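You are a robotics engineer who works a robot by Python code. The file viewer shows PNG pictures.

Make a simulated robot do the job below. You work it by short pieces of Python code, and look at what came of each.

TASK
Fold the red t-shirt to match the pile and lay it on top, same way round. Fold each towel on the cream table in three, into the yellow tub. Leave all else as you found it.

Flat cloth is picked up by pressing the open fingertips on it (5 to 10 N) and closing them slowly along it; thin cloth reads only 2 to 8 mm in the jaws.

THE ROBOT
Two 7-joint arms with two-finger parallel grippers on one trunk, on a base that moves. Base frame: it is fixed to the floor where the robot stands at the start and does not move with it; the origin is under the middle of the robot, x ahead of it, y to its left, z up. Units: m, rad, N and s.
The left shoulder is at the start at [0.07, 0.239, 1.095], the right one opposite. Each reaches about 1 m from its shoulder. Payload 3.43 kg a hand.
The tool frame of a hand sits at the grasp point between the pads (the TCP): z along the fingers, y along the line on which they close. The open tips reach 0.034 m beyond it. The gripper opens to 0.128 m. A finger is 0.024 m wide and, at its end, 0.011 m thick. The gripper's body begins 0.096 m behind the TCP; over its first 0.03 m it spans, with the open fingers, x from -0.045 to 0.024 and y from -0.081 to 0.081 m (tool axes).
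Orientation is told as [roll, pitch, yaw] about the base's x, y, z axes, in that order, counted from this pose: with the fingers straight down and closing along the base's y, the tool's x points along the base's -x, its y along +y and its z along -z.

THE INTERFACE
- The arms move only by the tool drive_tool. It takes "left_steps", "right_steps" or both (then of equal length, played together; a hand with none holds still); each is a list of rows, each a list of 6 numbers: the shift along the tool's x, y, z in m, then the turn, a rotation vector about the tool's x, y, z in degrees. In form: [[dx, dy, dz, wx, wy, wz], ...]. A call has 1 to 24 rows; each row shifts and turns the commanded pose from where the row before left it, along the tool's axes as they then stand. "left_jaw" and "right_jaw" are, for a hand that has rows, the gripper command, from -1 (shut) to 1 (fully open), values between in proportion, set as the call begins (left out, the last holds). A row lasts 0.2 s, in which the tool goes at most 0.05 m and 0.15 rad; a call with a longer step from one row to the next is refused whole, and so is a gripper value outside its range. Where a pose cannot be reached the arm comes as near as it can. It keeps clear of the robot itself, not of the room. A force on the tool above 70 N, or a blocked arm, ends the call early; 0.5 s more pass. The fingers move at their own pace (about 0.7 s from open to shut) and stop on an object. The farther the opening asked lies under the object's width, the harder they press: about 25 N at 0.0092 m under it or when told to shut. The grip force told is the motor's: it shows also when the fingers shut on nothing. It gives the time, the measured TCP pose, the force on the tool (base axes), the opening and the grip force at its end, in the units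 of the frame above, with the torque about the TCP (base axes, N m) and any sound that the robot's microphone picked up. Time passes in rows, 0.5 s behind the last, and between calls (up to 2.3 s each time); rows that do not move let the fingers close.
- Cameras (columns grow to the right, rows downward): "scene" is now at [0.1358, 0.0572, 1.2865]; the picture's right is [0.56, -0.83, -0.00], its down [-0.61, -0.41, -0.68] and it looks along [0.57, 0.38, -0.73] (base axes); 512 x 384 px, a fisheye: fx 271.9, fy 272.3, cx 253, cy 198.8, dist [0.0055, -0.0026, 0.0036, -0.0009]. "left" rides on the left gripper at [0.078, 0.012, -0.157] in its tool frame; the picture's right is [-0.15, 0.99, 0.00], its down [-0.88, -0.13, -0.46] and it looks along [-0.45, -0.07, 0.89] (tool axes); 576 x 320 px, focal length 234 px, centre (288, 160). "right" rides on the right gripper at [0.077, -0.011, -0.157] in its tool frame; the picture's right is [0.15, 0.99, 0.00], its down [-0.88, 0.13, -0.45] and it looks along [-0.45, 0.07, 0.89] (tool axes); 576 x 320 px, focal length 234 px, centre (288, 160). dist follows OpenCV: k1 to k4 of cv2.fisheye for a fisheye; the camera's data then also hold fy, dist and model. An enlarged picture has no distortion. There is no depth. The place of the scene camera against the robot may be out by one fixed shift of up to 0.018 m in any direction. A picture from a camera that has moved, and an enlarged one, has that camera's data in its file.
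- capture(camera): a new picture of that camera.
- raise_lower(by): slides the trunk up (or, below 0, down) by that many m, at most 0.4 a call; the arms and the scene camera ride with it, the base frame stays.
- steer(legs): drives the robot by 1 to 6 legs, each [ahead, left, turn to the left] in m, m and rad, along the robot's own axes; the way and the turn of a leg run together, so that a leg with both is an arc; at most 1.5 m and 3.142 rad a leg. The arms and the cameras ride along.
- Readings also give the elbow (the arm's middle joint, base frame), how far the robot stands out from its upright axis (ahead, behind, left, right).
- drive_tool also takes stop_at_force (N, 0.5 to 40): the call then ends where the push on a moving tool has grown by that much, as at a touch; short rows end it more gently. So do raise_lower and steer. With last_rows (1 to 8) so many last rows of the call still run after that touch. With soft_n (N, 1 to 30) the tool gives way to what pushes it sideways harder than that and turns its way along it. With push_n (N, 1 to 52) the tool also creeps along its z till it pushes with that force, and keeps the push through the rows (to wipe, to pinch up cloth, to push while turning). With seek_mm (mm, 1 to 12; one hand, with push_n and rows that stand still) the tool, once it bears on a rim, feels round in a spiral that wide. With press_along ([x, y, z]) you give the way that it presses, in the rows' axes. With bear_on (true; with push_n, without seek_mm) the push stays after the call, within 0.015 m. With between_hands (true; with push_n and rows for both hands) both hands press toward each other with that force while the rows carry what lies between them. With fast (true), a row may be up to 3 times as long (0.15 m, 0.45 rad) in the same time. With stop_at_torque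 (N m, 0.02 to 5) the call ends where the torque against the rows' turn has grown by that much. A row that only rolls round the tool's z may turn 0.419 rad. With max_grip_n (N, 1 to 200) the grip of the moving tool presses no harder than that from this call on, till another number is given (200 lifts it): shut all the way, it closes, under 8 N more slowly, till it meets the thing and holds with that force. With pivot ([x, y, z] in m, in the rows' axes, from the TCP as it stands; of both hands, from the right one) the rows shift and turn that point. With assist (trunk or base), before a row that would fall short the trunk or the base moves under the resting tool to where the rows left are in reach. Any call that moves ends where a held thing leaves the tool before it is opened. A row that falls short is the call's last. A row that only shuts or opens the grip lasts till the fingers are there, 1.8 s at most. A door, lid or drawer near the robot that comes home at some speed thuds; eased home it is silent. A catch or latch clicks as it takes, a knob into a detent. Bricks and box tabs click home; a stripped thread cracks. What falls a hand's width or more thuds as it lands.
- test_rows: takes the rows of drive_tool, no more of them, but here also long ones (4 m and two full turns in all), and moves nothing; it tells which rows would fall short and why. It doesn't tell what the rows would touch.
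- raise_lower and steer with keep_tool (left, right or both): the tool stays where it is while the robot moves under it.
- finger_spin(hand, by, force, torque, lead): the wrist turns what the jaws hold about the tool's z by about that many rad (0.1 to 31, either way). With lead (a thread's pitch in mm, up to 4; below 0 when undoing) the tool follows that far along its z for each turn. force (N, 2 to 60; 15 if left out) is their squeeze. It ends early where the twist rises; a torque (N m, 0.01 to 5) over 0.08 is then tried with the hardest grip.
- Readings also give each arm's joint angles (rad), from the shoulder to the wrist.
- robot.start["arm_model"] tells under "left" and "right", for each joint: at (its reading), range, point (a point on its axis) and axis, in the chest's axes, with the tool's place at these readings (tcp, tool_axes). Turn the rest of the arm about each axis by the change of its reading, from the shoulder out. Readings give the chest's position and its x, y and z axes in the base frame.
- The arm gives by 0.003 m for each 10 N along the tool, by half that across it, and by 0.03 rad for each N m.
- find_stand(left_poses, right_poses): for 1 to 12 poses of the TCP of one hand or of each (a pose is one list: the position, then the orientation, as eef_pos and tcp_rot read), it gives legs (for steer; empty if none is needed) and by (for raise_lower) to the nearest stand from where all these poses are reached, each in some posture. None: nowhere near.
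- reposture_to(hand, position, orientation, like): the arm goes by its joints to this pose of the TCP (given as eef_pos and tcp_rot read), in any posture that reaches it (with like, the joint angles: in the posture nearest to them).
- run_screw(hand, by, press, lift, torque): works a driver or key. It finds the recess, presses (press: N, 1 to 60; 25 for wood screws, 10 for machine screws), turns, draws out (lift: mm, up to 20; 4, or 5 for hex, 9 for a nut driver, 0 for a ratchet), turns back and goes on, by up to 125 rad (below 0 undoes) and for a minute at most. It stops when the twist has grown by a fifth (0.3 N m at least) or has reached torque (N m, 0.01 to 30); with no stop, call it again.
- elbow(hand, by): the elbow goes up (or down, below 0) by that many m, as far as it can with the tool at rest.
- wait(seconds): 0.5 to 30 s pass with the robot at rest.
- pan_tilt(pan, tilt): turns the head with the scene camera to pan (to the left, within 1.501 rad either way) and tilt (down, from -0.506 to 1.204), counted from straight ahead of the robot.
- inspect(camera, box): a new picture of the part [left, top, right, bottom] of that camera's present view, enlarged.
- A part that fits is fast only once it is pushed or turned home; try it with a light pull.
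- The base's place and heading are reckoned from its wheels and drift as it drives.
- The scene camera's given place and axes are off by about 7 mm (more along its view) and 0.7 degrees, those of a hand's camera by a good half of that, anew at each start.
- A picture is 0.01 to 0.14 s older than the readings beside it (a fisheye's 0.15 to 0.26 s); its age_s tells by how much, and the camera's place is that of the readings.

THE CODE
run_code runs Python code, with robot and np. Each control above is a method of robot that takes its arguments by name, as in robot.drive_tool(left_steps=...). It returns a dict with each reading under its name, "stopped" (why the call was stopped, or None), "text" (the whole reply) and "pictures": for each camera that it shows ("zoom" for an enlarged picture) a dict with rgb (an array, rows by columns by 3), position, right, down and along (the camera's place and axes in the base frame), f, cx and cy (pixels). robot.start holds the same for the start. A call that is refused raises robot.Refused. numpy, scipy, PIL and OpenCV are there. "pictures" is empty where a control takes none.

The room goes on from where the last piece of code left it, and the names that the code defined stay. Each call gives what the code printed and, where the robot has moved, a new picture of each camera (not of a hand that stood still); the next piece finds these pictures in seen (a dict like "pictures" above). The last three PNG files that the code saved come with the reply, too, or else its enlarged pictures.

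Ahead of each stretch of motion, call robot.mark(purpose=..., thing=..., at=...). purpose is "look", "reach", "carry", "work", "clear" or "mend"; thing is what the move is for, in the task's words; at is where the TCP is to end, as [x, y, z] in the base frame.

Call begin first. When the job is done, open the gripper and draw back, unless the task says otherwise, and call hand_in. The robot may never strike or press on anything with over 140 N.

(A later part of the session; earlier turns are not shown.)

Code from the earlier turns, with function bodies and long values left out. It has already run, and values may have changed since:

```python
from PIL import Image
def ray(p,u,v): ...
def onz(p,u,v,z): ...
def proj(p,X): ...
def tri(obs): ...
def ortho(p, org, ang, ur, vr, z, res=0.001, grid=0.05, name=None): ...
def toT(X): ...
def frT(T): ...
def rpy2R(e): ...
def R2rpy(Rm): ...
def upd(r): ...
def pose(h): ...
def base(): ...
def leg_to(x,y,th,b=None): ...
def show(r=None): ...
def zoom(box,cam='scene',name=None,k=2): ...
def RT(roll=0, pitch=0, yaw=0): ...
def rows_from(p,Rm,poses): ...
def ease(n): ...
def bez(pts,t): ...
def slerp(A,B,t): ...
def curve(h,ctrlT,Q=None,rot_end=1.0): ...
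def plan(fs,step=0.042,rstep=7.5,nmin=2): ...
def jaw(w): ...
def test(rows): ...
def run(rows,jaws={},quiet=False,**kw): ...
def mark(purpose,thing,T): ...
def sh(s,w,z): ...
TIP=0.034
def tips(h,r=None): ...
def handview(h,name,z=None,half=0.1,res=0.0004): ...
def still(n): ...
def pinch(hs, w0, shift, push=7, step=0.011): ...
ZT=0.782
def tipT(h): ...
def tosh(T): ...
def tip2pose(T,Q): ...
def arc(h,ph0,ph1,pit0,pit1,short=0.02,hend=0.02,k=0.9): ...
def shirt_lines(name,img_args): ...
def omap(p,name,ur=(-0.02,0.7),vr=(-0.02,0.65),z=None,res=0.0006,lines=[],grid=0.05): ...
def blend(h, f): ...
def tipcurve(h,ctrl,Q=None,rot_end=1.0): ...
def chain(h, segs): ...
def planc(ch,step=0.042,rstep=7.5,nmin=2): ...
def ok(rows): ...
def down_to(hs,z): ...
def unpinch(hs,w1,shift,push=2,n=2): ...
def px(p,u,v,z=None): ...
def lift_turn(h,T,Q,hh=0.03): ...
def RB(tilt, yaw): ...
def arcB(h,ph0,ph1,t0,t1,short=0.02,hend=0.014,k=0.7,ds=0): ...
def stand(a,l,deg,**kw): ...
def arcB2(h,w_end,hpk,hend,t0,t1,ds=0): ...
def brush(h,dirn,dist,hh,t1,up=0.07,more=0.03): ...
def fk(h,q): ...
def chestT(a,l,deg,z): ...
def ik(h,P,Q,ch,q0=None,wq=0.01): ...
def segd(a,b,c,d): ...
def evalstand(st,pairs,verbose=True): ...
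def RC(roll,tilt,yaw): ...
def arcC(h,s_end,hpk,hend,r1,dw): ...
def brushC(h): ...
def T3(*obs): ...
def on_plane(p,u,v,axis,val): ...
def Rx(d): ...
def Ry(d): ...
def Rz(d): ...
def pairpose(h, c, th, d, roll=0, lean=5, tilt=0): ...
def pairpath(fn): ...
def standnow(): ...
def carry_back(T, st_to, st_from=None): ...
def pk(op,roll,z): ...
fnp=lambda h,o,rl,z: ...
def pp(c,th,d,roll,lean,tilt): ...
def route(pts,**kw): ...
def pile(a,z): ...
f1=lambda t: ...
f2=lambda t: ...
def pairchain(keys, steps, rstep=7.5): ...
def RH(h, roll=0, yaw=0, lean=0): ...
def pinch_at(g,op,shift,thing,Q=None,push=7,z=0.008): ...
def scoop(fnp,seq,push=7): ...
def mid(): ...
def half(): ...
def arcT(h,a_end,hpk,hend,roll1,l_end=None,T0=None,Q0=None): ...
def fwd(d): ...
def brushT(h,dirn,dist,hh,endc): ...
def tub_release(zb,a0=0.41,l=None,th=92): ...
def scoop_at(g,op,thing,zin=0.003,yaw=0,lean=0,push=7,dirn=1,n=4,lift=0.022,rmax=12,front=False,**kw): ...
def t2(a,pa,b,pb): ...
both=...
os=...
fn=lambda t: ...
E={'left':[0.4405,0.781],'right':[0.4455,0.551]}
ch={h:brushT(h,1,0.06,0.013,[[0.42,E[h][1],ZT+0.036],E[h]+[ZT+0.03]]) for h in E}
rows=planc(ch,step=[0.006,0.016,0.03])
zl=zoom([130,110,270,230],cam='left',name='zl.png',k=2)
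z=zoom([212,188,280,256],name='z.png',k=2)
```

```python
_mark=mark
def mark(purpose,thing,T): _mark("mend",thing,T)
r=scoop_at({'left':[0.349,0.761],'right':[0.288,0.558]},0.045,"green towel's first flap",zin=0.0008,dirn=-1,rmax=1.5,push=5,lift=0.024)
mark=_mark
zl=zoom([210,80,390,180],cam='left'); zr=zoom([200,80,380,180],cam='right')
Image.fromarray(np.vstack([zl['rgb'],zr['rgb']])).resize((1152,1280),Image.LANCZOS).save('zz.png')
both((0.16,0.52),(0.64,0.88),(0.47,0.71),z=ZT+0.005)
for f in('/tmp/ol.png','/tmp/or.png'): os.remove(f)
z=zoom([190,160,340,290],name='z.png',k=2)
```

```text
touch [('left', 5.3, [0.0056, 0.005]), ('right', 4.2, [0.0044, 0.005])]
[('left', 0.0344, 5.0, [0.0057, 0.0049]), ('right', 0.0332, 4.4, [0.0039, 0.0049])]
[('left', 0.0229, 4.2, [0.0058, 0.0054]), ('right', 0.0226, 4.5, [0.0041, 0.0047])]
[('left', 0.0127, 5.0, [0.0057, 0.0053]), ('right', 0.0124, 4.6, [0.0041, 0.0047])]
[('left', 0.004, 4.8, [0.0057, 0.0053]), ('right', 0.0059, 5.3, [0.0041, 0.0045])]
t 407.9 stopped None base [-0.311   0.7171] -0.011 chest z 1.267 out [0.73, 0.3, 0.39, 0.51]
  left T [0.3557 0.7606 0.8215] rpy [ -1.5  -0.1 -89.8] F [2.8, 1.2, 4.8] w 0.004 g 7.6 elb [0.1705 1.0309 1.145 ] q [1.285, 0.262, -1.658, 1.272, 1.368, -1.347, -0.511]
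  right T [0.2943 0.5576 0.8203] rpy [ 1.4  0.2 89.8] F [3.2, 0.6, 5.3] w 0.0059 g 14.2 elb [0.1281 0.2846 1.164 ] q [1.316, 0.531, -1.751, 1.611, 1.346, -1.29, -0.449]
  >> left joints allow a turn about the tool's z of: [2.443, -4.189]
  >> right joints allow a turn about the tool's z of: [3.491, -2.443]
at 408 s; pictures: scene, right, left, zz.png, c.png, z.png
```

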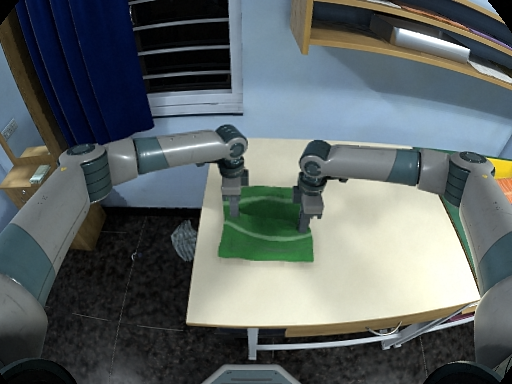

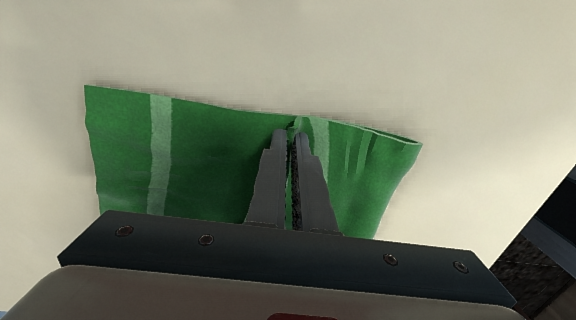

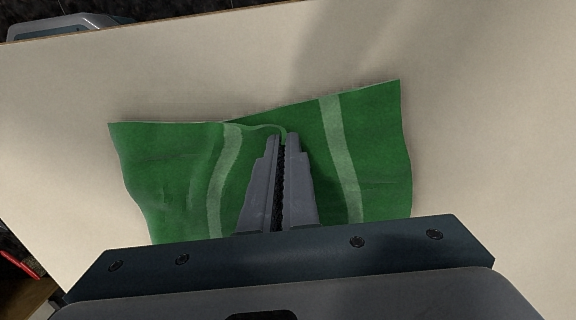

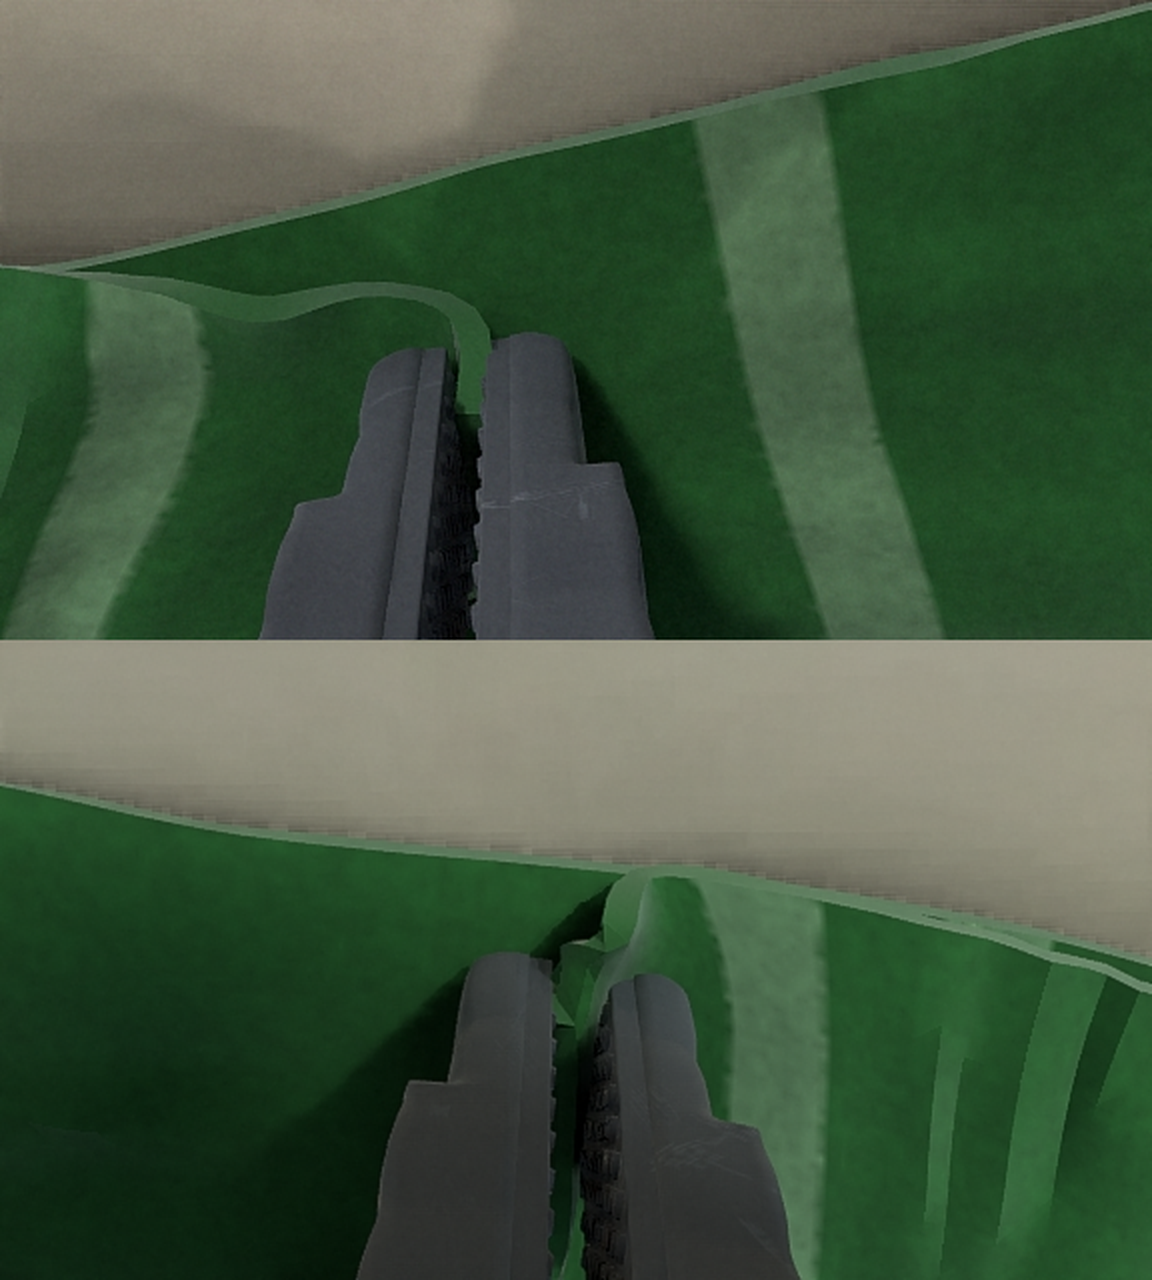

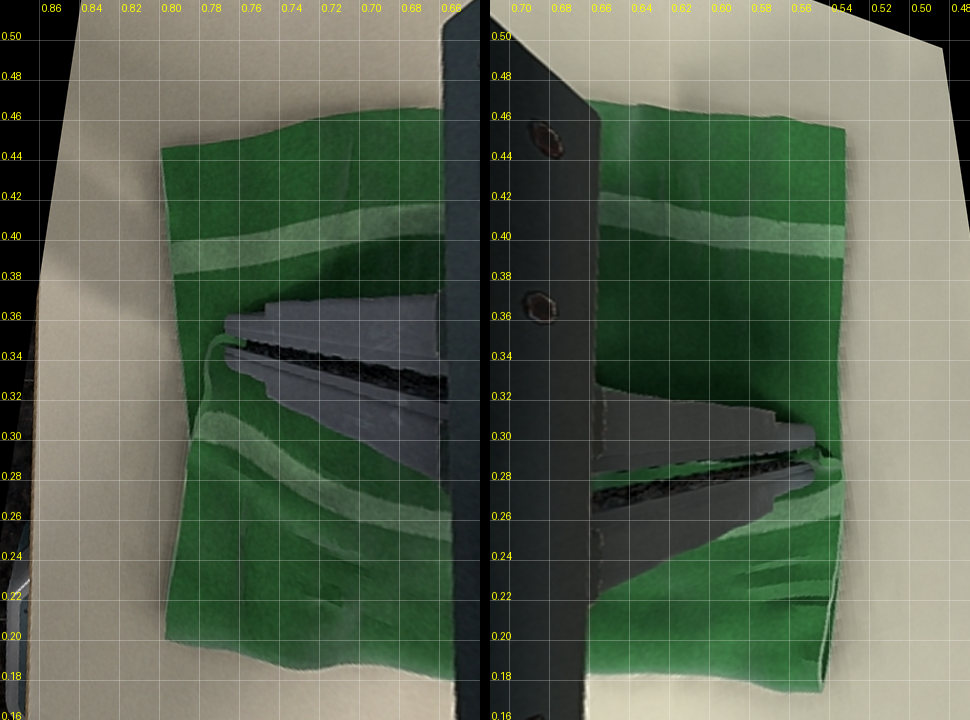

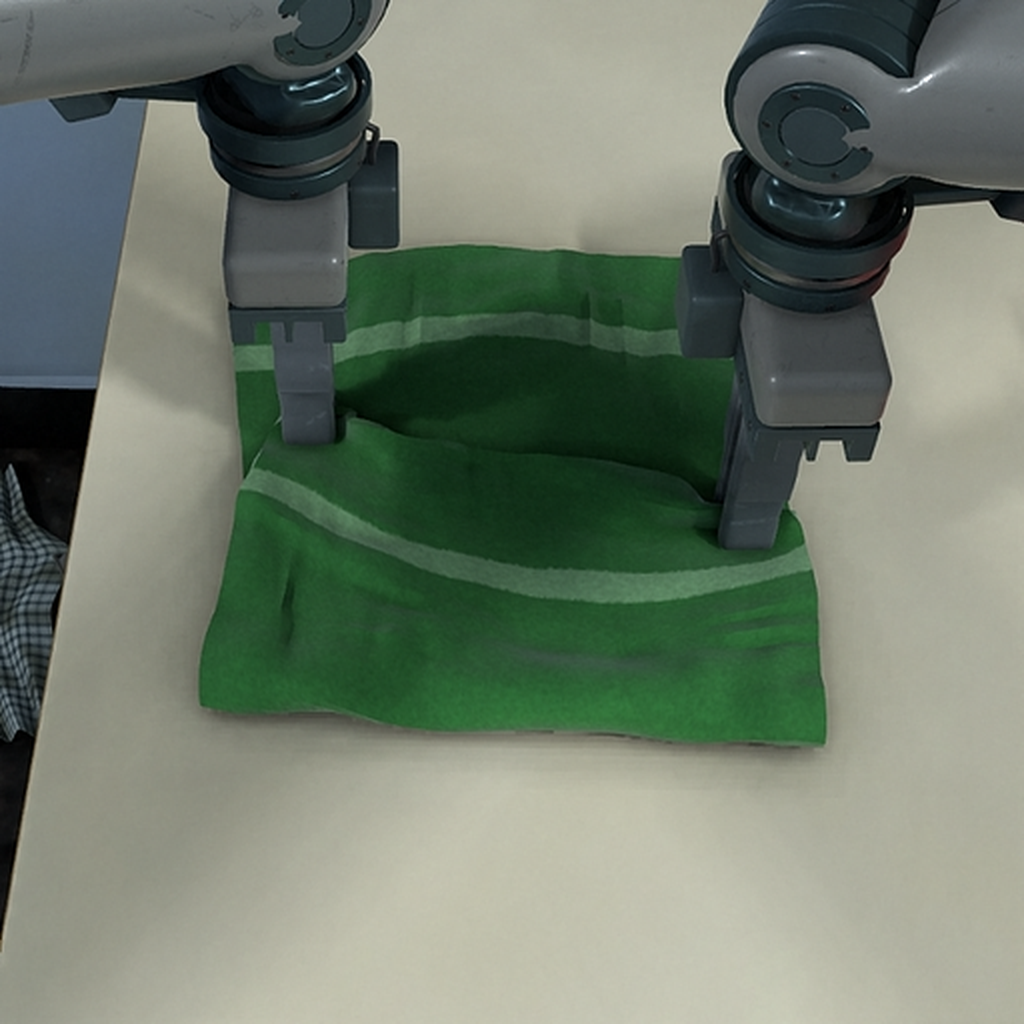

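```python
fs={'left':tipcurve('left',[[0.335,0.768,ZT+0.11],[0.20,0.778,ZT+0.165],[0.132,0.781,ZT+0.082]],RH('left',0)),
    'right':tipcurve('right',[[0.285,0.557,ZT+0.085],[0.19,0.556,ZT+0.135],[0.136,0.557,ZT+0.074]],RH('right',0))}
for t in np.linspace(0,1,9):
    L=toT(fs['left'](t)[0]+fs['left'](t)[1][:,2]*TIP); R=toT(fs['right'](t)[0]+fs['right'](t)[1][:,2]*TIP)
    print(L,R,round(np.hypot(L[0]-0.204,L[2]-ZT-0.005),3),round(np.hypot(R[0]-0.174,R[2]-ZT-0.005),3),round(np.linalg.norm(L-R),3))
rows=plan(fs,step=0.03)
if ok(rows):
    mark("mend","green towel's first flap",[0.132,0.781,ZT+0.116])
    r=run(rows)
    pl,pr=both((0.06,0.50),(0.64,0.88),(0.47,0.71),z=ZT+0.004)
    for f in('/tmp/ol.png','/tmp/or.png'): os.remove(f)
    z=zoom([180,160,350,320],name='z.png',k=2)
    omap(z,'o.png',ur=(0.08,0.52),vr=(0.46,0.90),res=0.0005,grid=0.02,z=ZT+0.004)
```

```text
[0.3548 0.7605 0.7875] [0.2935 0.5575 0.7863] 0.151 0.119 0.212
[0.3424 0.7634 0.8242] [0.2865 0.5573 0.815 ] 0.143 0.116 0.214
[0.3212 0.7664 0.8552] [0.2729 0.5571 0.8398] 0.136 0.112 0.215
[0.2935 0.7695 0.8795] [0.2542 0.5569 0.8599] 0.129 0.108 0.217
[0.2615 0.7724 0.8961] [0.2318 0.5567 0.8743] 0.123 0.105 0.219
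[0.2272 0.7752 0.9038] [0.2073 0.5566 0.882 ] 0.119 0.101 0.221
[0.1927 0.7776 0.9018] [0.1822 0.5566 0.8822] 0.115 0.096 0.222
[0.1603 0.7796 0.8888] [0.1579 0.5567 0.8738] 0.111 0.088 0.223
[0.132 0.781 0.864] [0.136 0.557 0.856] 0.105 0.079 0.224
t 411.8 stopped None base [-0.3111  0.7172] -0.011 chest z 1.2671 out [0.53, 0.3, 0.47, 0.56]
  left T [0.1297 0.7804 0.8955] rpy [ -0.3  -0.1 -89.8] F [-0.4, -0.2, 0.1] w 0.0037 g 7.0 elb [0.1493 1.1174 1.163 ] q [1.312, 0.473, -1.681, 2.169, 1.251, -1.513, 0.162]
  right T [0.1346 0.5572 0.8881] rpy [ 0.2  0.  90.1] F [-0.5, 0.6, 0.4] w 0.0053 g 24.8 elb [0.0976 0.2263 1.187 ] q [1.356, 0.688, -1.756, 2.224, 1.241, -1.422, -0.007]
  >> left joints allow a turn about the tool's z of: [3.316, -2.967]
  >> right joints allow a turn about the tool's z of: [3.142, -3.142]
at 412 s; pictures: scene, right, left, c.png, z.png, o.png
```

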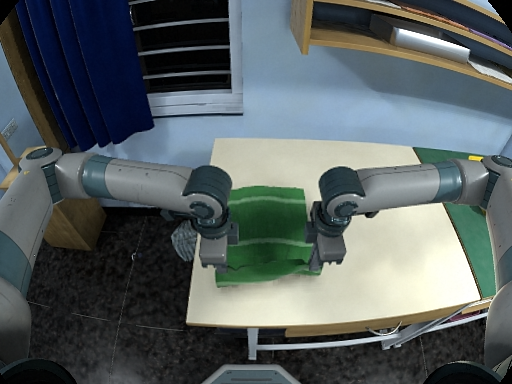

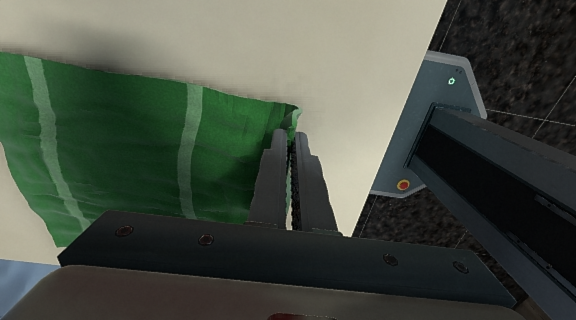

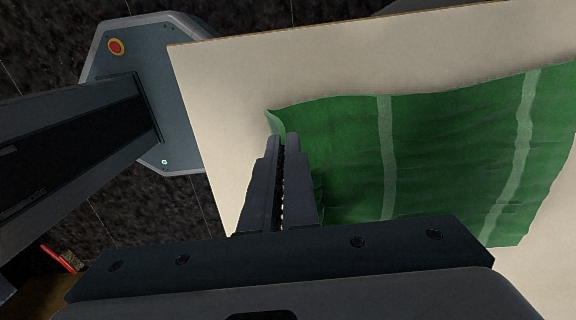

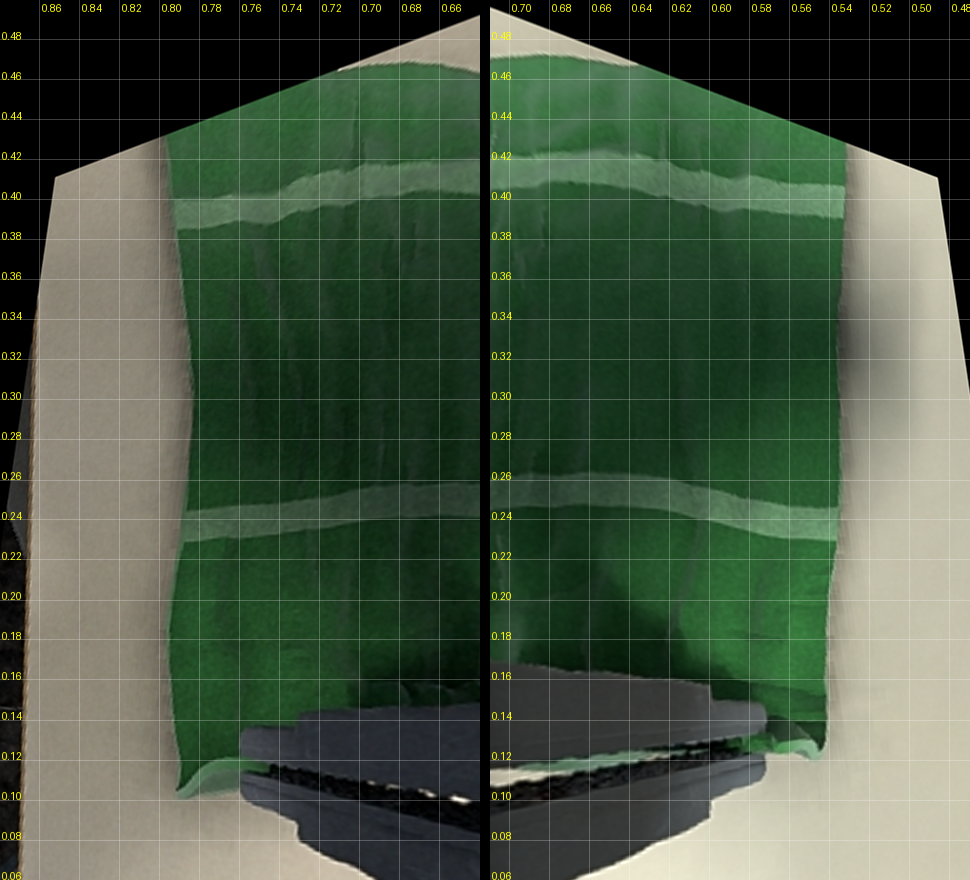

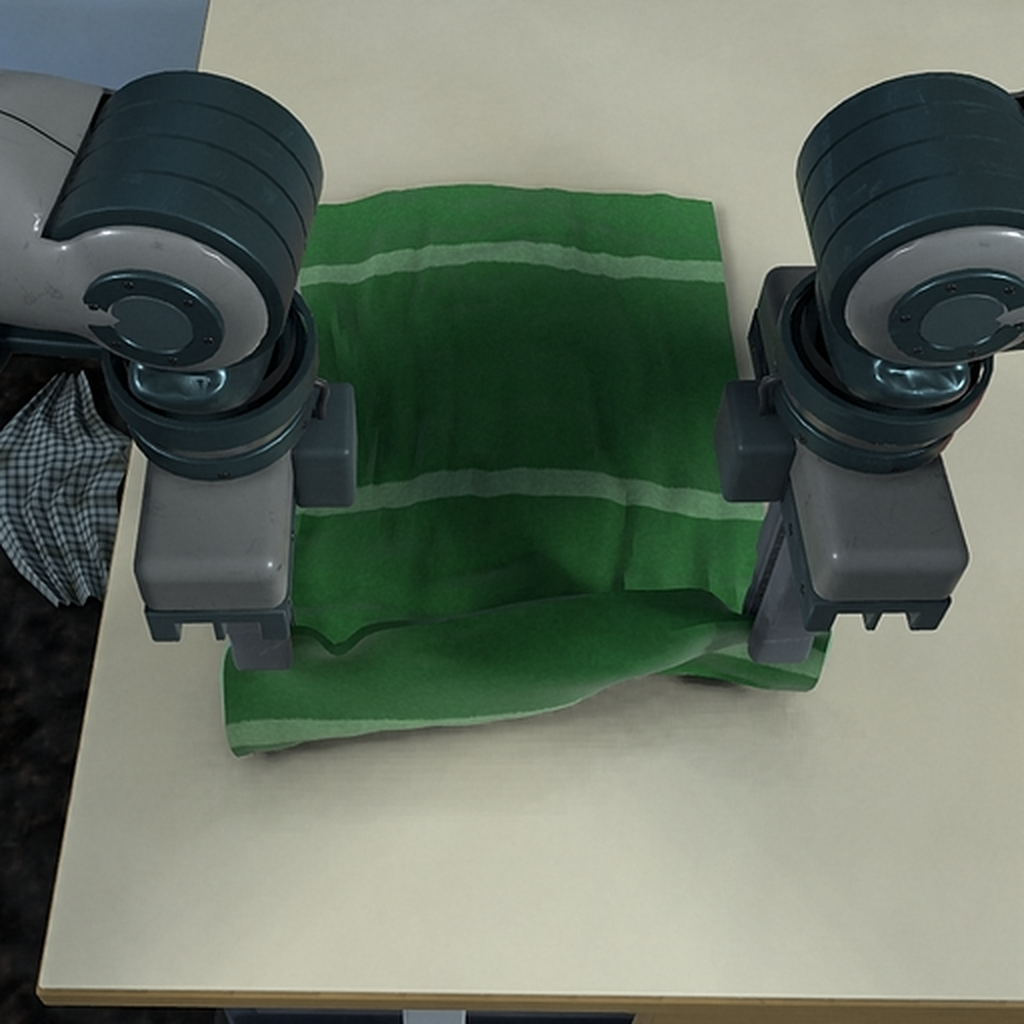

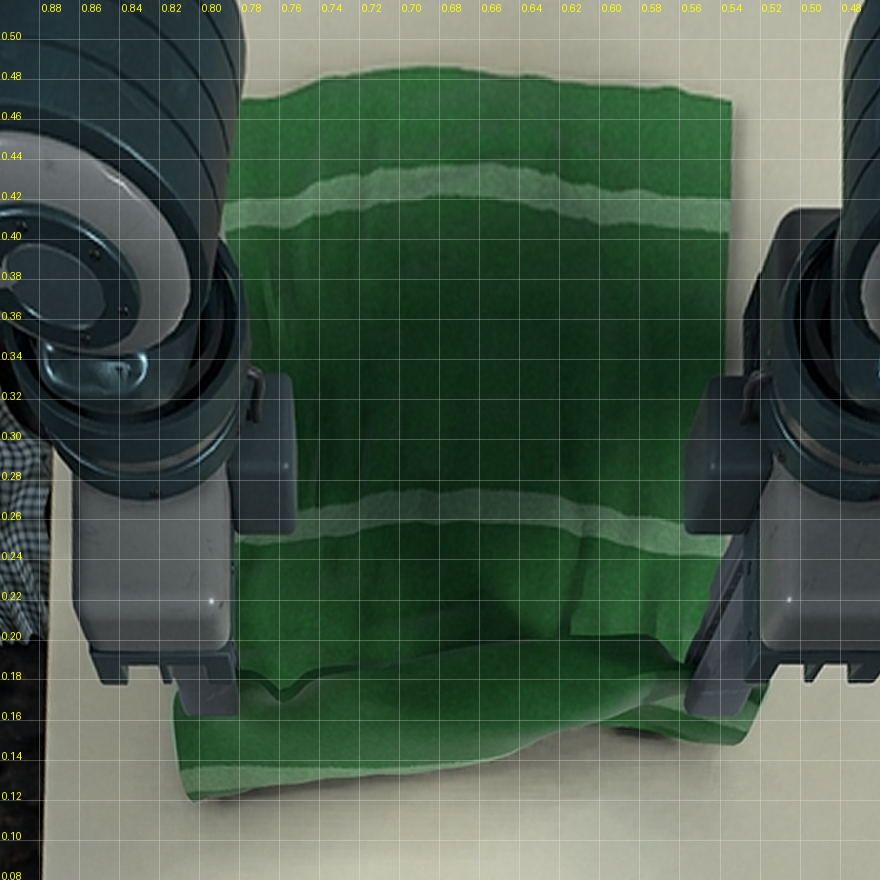

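```python
fs={'left':tipcurve('left',[[0.19,0.780,ZT+0.10],[0.262,0.779,ZT+0.07],[0.278,0.779,ZT+0.019]],RH('left',12)),
    'right':tipcurve('right',[[0.19,0.557,ZT+0.095],[0.258,0.556,ZT+0.068],[0.274,0.556,ZT+0.019]],RH('right',12))}
rows=plan(fs,step=0.026)
if ok(rows):
    mark("mend","green towel's first flap",[0.285,0.779,ZT+0.052])
    r=run(rows)
    z=zoom([190,170,340,300],name='z.png',k=2)
    pl,pr=both((0.12,0.48),(0.64,0.88),(0.47,0.71),z=ZT+0.006)
    for f in('/tmp/ol.png','/tmp/or.png'): os.remove(f)
    zl=zoom([210,80,390,180],cam='left'); zr=zoom([200,80,380,180],cam='right')
    Image.fromarray(np.vstack([zl['rgb'],zr['rgb']])).resize((1152,1280),Image.LANCZOS).save('zz.png')
```

```text
t 415.0 stopped None base [-0.311   0.7171] -0.011 chest z 1.2672 out [0.7, 0.3, 0.42, 0.5]
  left T [0.2851 0.7792 0.8355] rpy [-11.4   0.3 -90.1] F [-0.7, -0.2, 0.4] w 0.0034 g 5.6 elb [0.1629 1.0642 1.145 ] q [1.276, 0.342, -1.641, 1.438, 1.491, -1.459, -0.454]
  right T [0.2817 0.5558 0.8341] rpy [11.9  0.1 90.1] F [-0.2, -0.1, 0.0] w 0.0053 g 25.1 elb [0.1348 0.295  1.166 ] q [1.321, 0.501, -1.716, 1.508, 1.536, -1.405, -0.571]
  >> left joints allow a turn about the tool's z of: [2.443, -3.491]
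  >> right joints allow a turn about the tool's z of: [3.491, -2.269]
at 415 s; pictures: scene, right, left, z.png, c.png, zz.png
```

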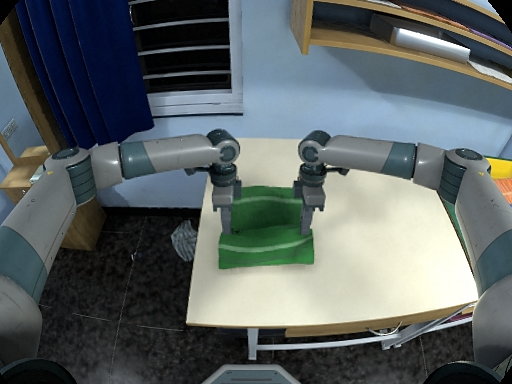

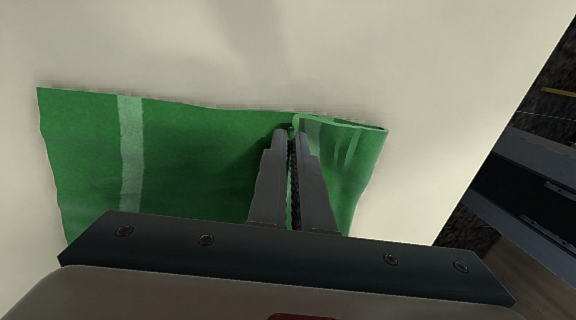

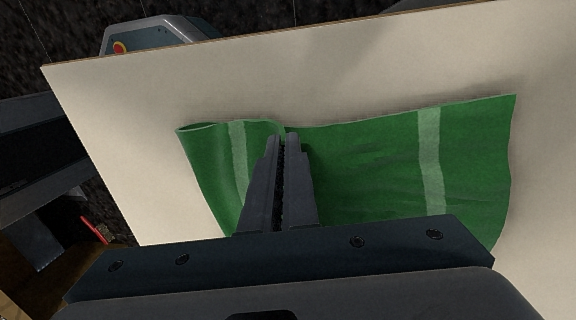

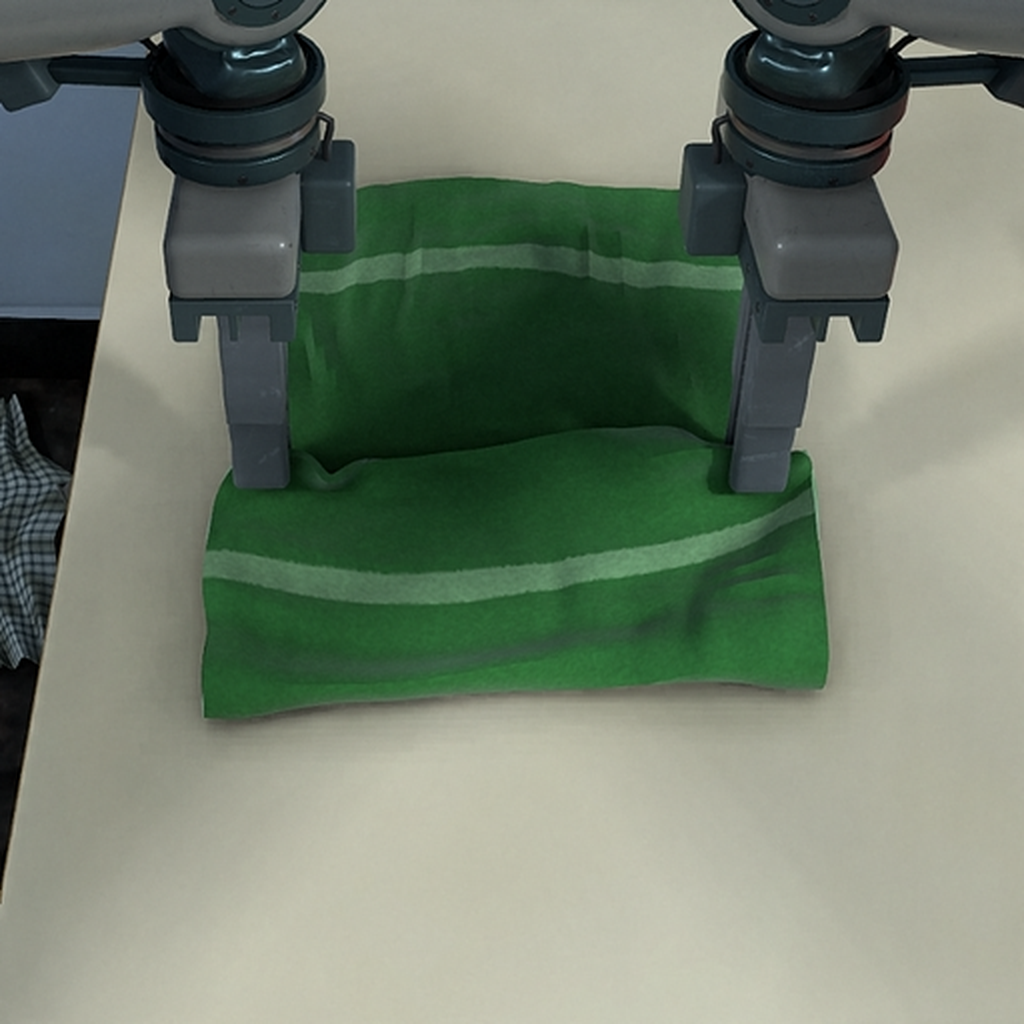

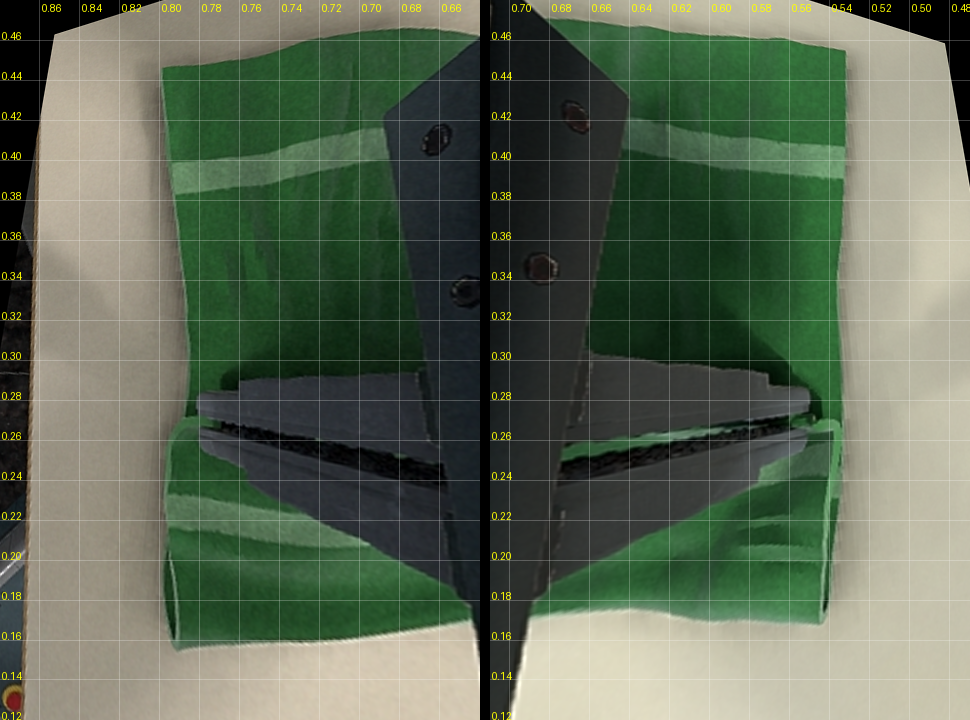

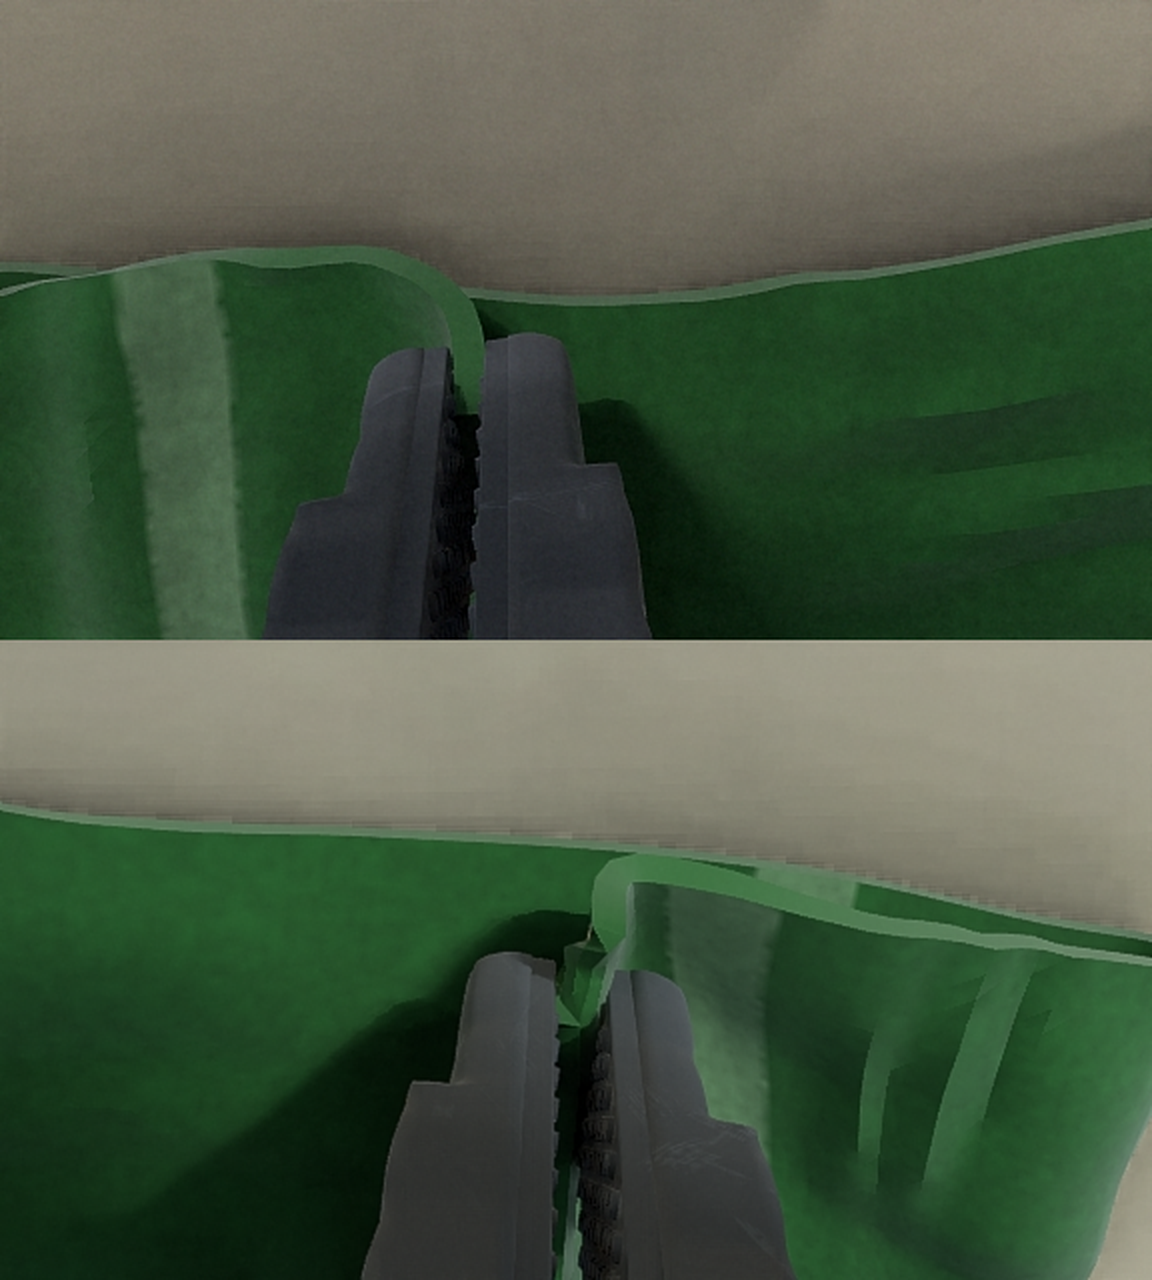

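```python
rows=plan({'left':tipcurve('left',[tipT('left')+[0.009,-0.005,0]]),'right':tipcurve('right',[tipT('right')+[0.001,0,0]])},step=0.012)
r=run(rows,quiet=True)
ch={}
for h in('left','right'):
    T=tipT(h)
    ch[h]=chain(h,[([T+[0.004,0,0.001]],RH(h,9)),([[T[0]+0.02,T[1],ZT+0.015],[T[0]+0.042,T[1],ZT+0.015]],RH(h,0))])
rows=planc(ch,step=[0.002,0.012])
print(len(rows['left']))
if ok(rows):
    mark("clear","green towel's first flap",[0.33,0.774,ZT+0.049])
    r=run(rows,{'left':0.03,'right':0.03})
    z=zoom([190,170,340,300],name='z.png',k=2)
    pl,pr=both((0.12,0.48),(0.64,0.88),(0.47,0.71),z=ZT+0.006)
    for f in('/tmp/ol.png','/tmp/or.png'): os.remove(f)
    zl=zoom([180,80,360,180],cam='left'); zr=zoom([220,80,400,180],cam='right')
    Image.fromarray(np.vstack([zl['rgb'],zr['rgb']])).resize((1152,1280),Image.LANCZOS).save('zz.png')
```

```text
6
t 417.7 stopped None base [-0.311   0.7171] -0.011 chest z 1.2677 out [0.7, 0.3, 0.42, 0.5]
  left T [0.3302 0.7743 0.8307] rpy [ -0.3  -0.1 -90.1] F [-0.5, -0.4, 0.2] w 0.0295 g 0.2 elb [0.1651 1.0613 1.152 ] q [1.295, 0.333, -1.672, 1.435, 1.335, -1.347, -0.419]
  right T [0.3178 0.5555 0.8305] rpy [ 0.1 -0.3 90. ] F [-0.5, -0.1, 0.0] w 0.0304 g 0.1 elb [0.1313 0.2877 1.17  ] q [1.33, 0.52, -1.735, 1.559, 1.356, -1.283, -0.496]
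  >> left joints allow a turn about the tool's z of: [2.618, -3.491]
  >> right joints allow a turn about the tool's z of: [4.014, -2.443]
at 418 s; pictures: scene, right, left, z.png, c.png, zz.png
```

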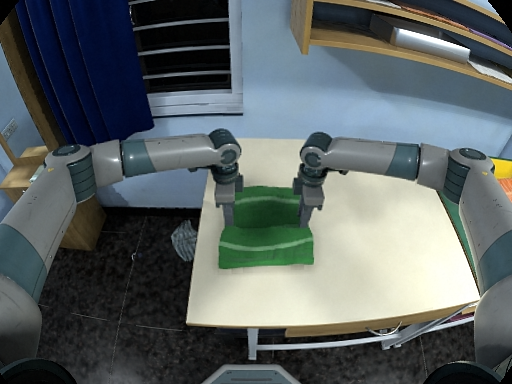

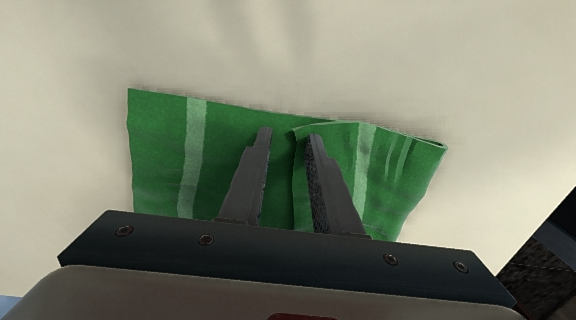

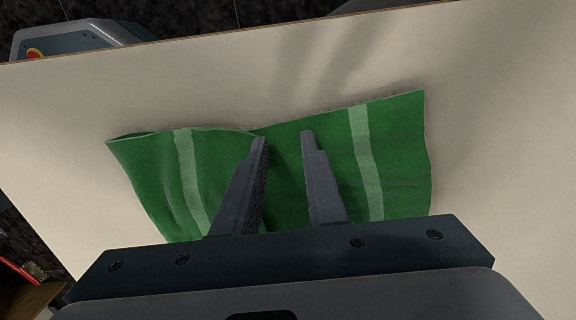

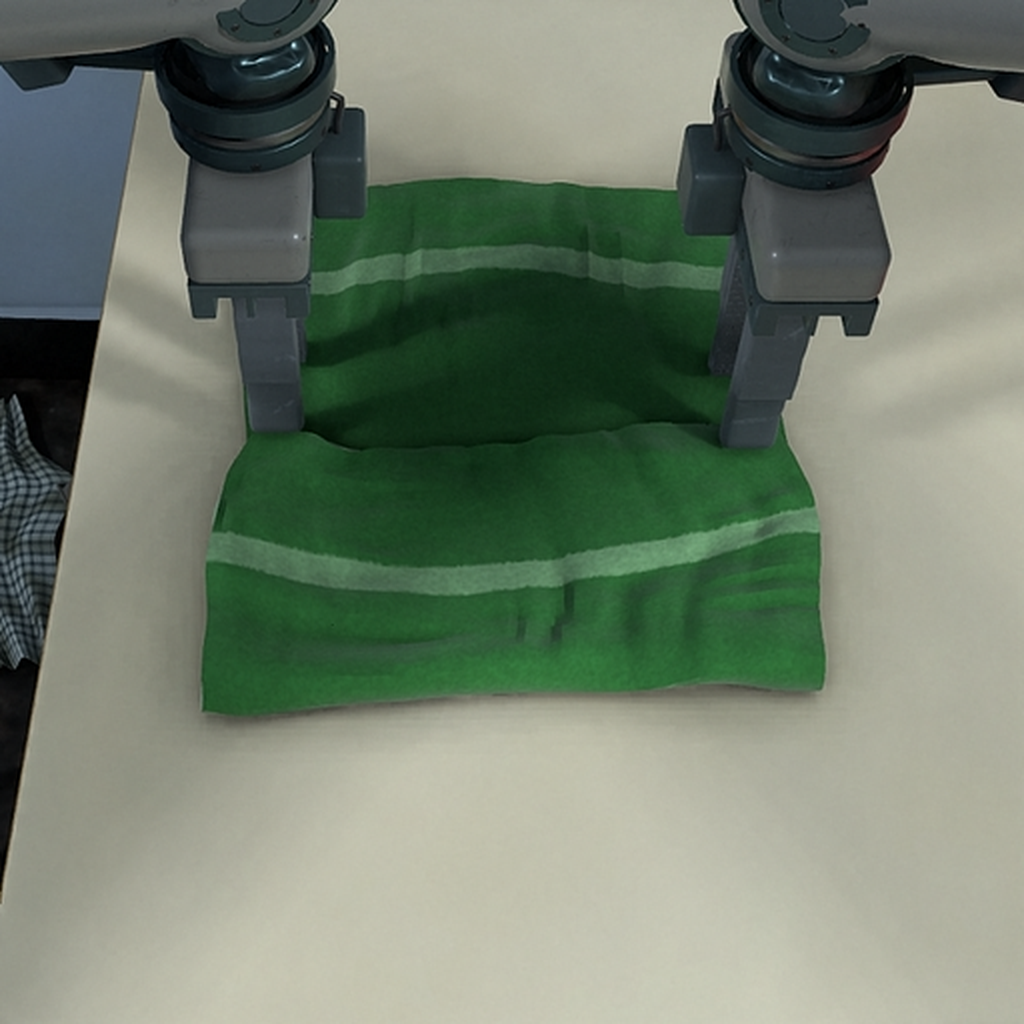

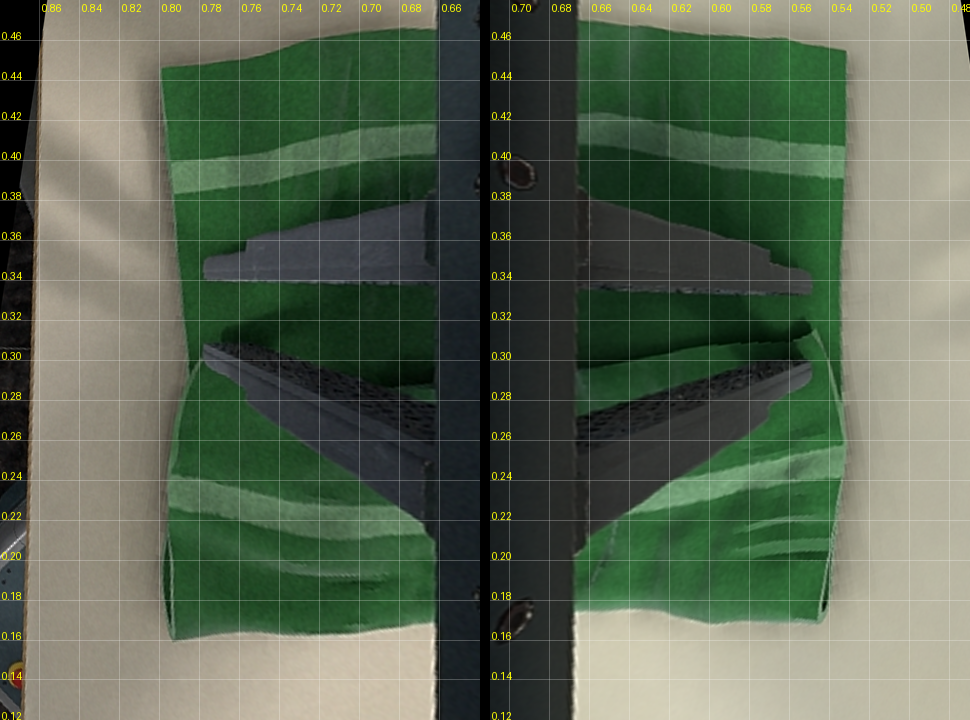

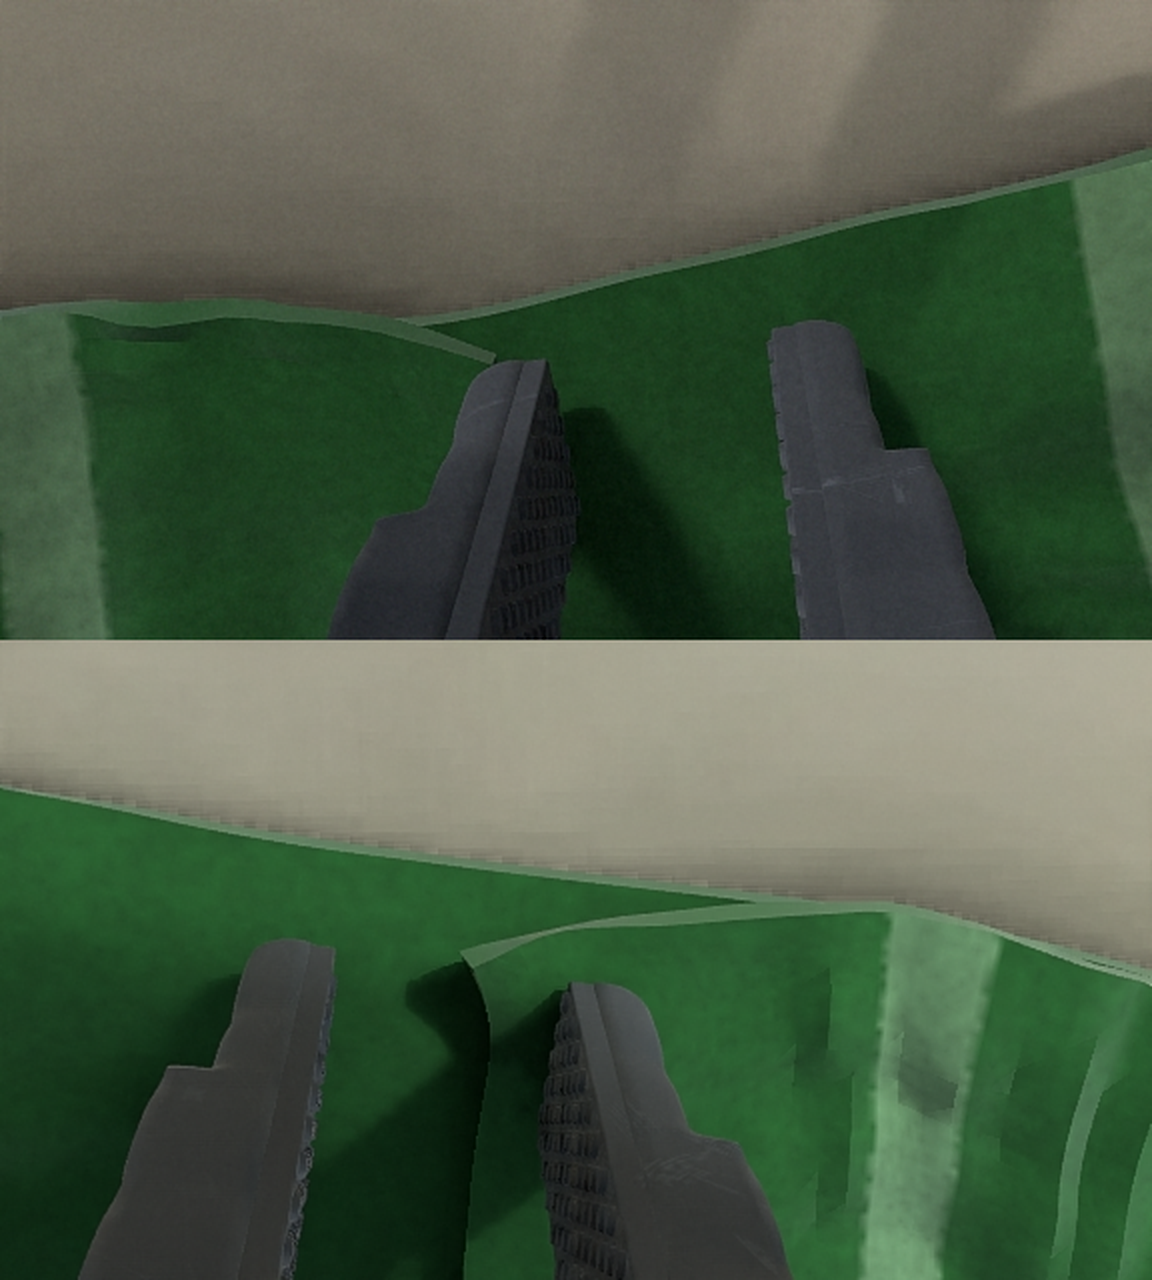

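```python
r=scoop_at({'left':[0.420,0.782],'right':[0.425,0.551]},0.043,"green towel's far corners",zin=0.002,dirn=-1,rmax=3,lift=0.024)
zl=zoom([230,90,370,170],cam='left'); zr=zoom([210,90,350,170],cam='right')
Image.fromarray(np.vstack([zl['rgb'],zr['rgb']])).resize((1152,1280),Image.LANCZOS).save('zz.png')
both((0.14,0.50),(0.64,0.88),(0.47,0.71),z=ZT+0.005)
for f in('/tmp/ol.png','/tmp/or.png'): os.remove(f)
```

```text
touch [('left', 7.7, [0.0021, 0.0001]), ('right', 7.2, [-0.0004, 0.0016])]
[('left', 0.0325, 5.8, [0.0022, 0.0007]), ('right', 0.0329, 6.7, [-0.0003, 0.0016])]
[('left', 0.0236, 6.5, [0.0023, 0.0008]), ('right', 0.0226, 5.9, [0.0, 0.0016])]
t 426.2 stopped stopped in row 2 (left hand): the held thing left the tool; the commanded pose is now the measured one base [-0.3111  0.7172] -0.011 chest z 1.2668 out [0.82, 0.3, 0.34, 0.4]
  left T [0.4306 0.7817 0.8183] rpy [ -2.6   0.  -90.1] F [0.1, -0.3, 2.4] w 0.013 g 0.6 elb [0.1755 0.9806 1.142 ] q [1.278, 0.145, -1.59, 0.855, 1.417, -1.365, -0.833]
  right T [0.436  0.5519 0.8176] rpy [ 2.5  0.2 90. ] F [-0.3, 0.3, 2.6] w 0.0133 g 1.1 elb [0.163  0.3868 1.155 ] q [1.307, 0.276, -1.662, 0.904, 1.489, -1.321, -0.935]
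  >> left joints allow a turn about the tool's z of: [2.094, -3.84]
  >> right joints allow a turn about the tool's z of: [4.014, -1.92]
  >> stopped in row 2 (left hand): the held thing left the tool; the commanded pose is now the measured one
[('left', 0.013, 2.4, [0.0029, 0.0018]), ('right', 0.0133, 2.6, [0.0011, 0.0022])]
[('left', 0.0043, 5.8, [0.0025, 0.0018]), ('right', 0.005, 5.9, [0.0012, 0.0019])]
t 427.1 stopped None base [-0.3109  0.7171] -0.011 chest z 1.2671 out [0.82, 0.3, 0.34, 0.4]
  left T [0.43   0.7819 0.8181] rpy [ -2.4  -0.2 -90.1] F [3.6, -0.2, 5.8] w 0.0043 g 5.7 elb [0.1752 0.9828 1.142 ] q [1.276, 0.15, -1.59, 0.866, 1.414, -1.361, -0.827]
  right T [0.4352 0.5518 0.8175] rpy [ 2.4  0.1 90. ] F [2.8, 1.4, 5.9] w 0.005 g 6.4 elb [0.1633 0.3846 1.155 ] q [1.306, 0.283, -1.66, 0.915, 1.485, -1.318, -0.929]
  >> left joints allow a turn about the tool's z of: [2.094, -3.84]
  >> right joints allow a turn about the tool's z of: [4.014, -1.92]
at 427 s; pictures: scene, right, left, zz.png, c.png
```

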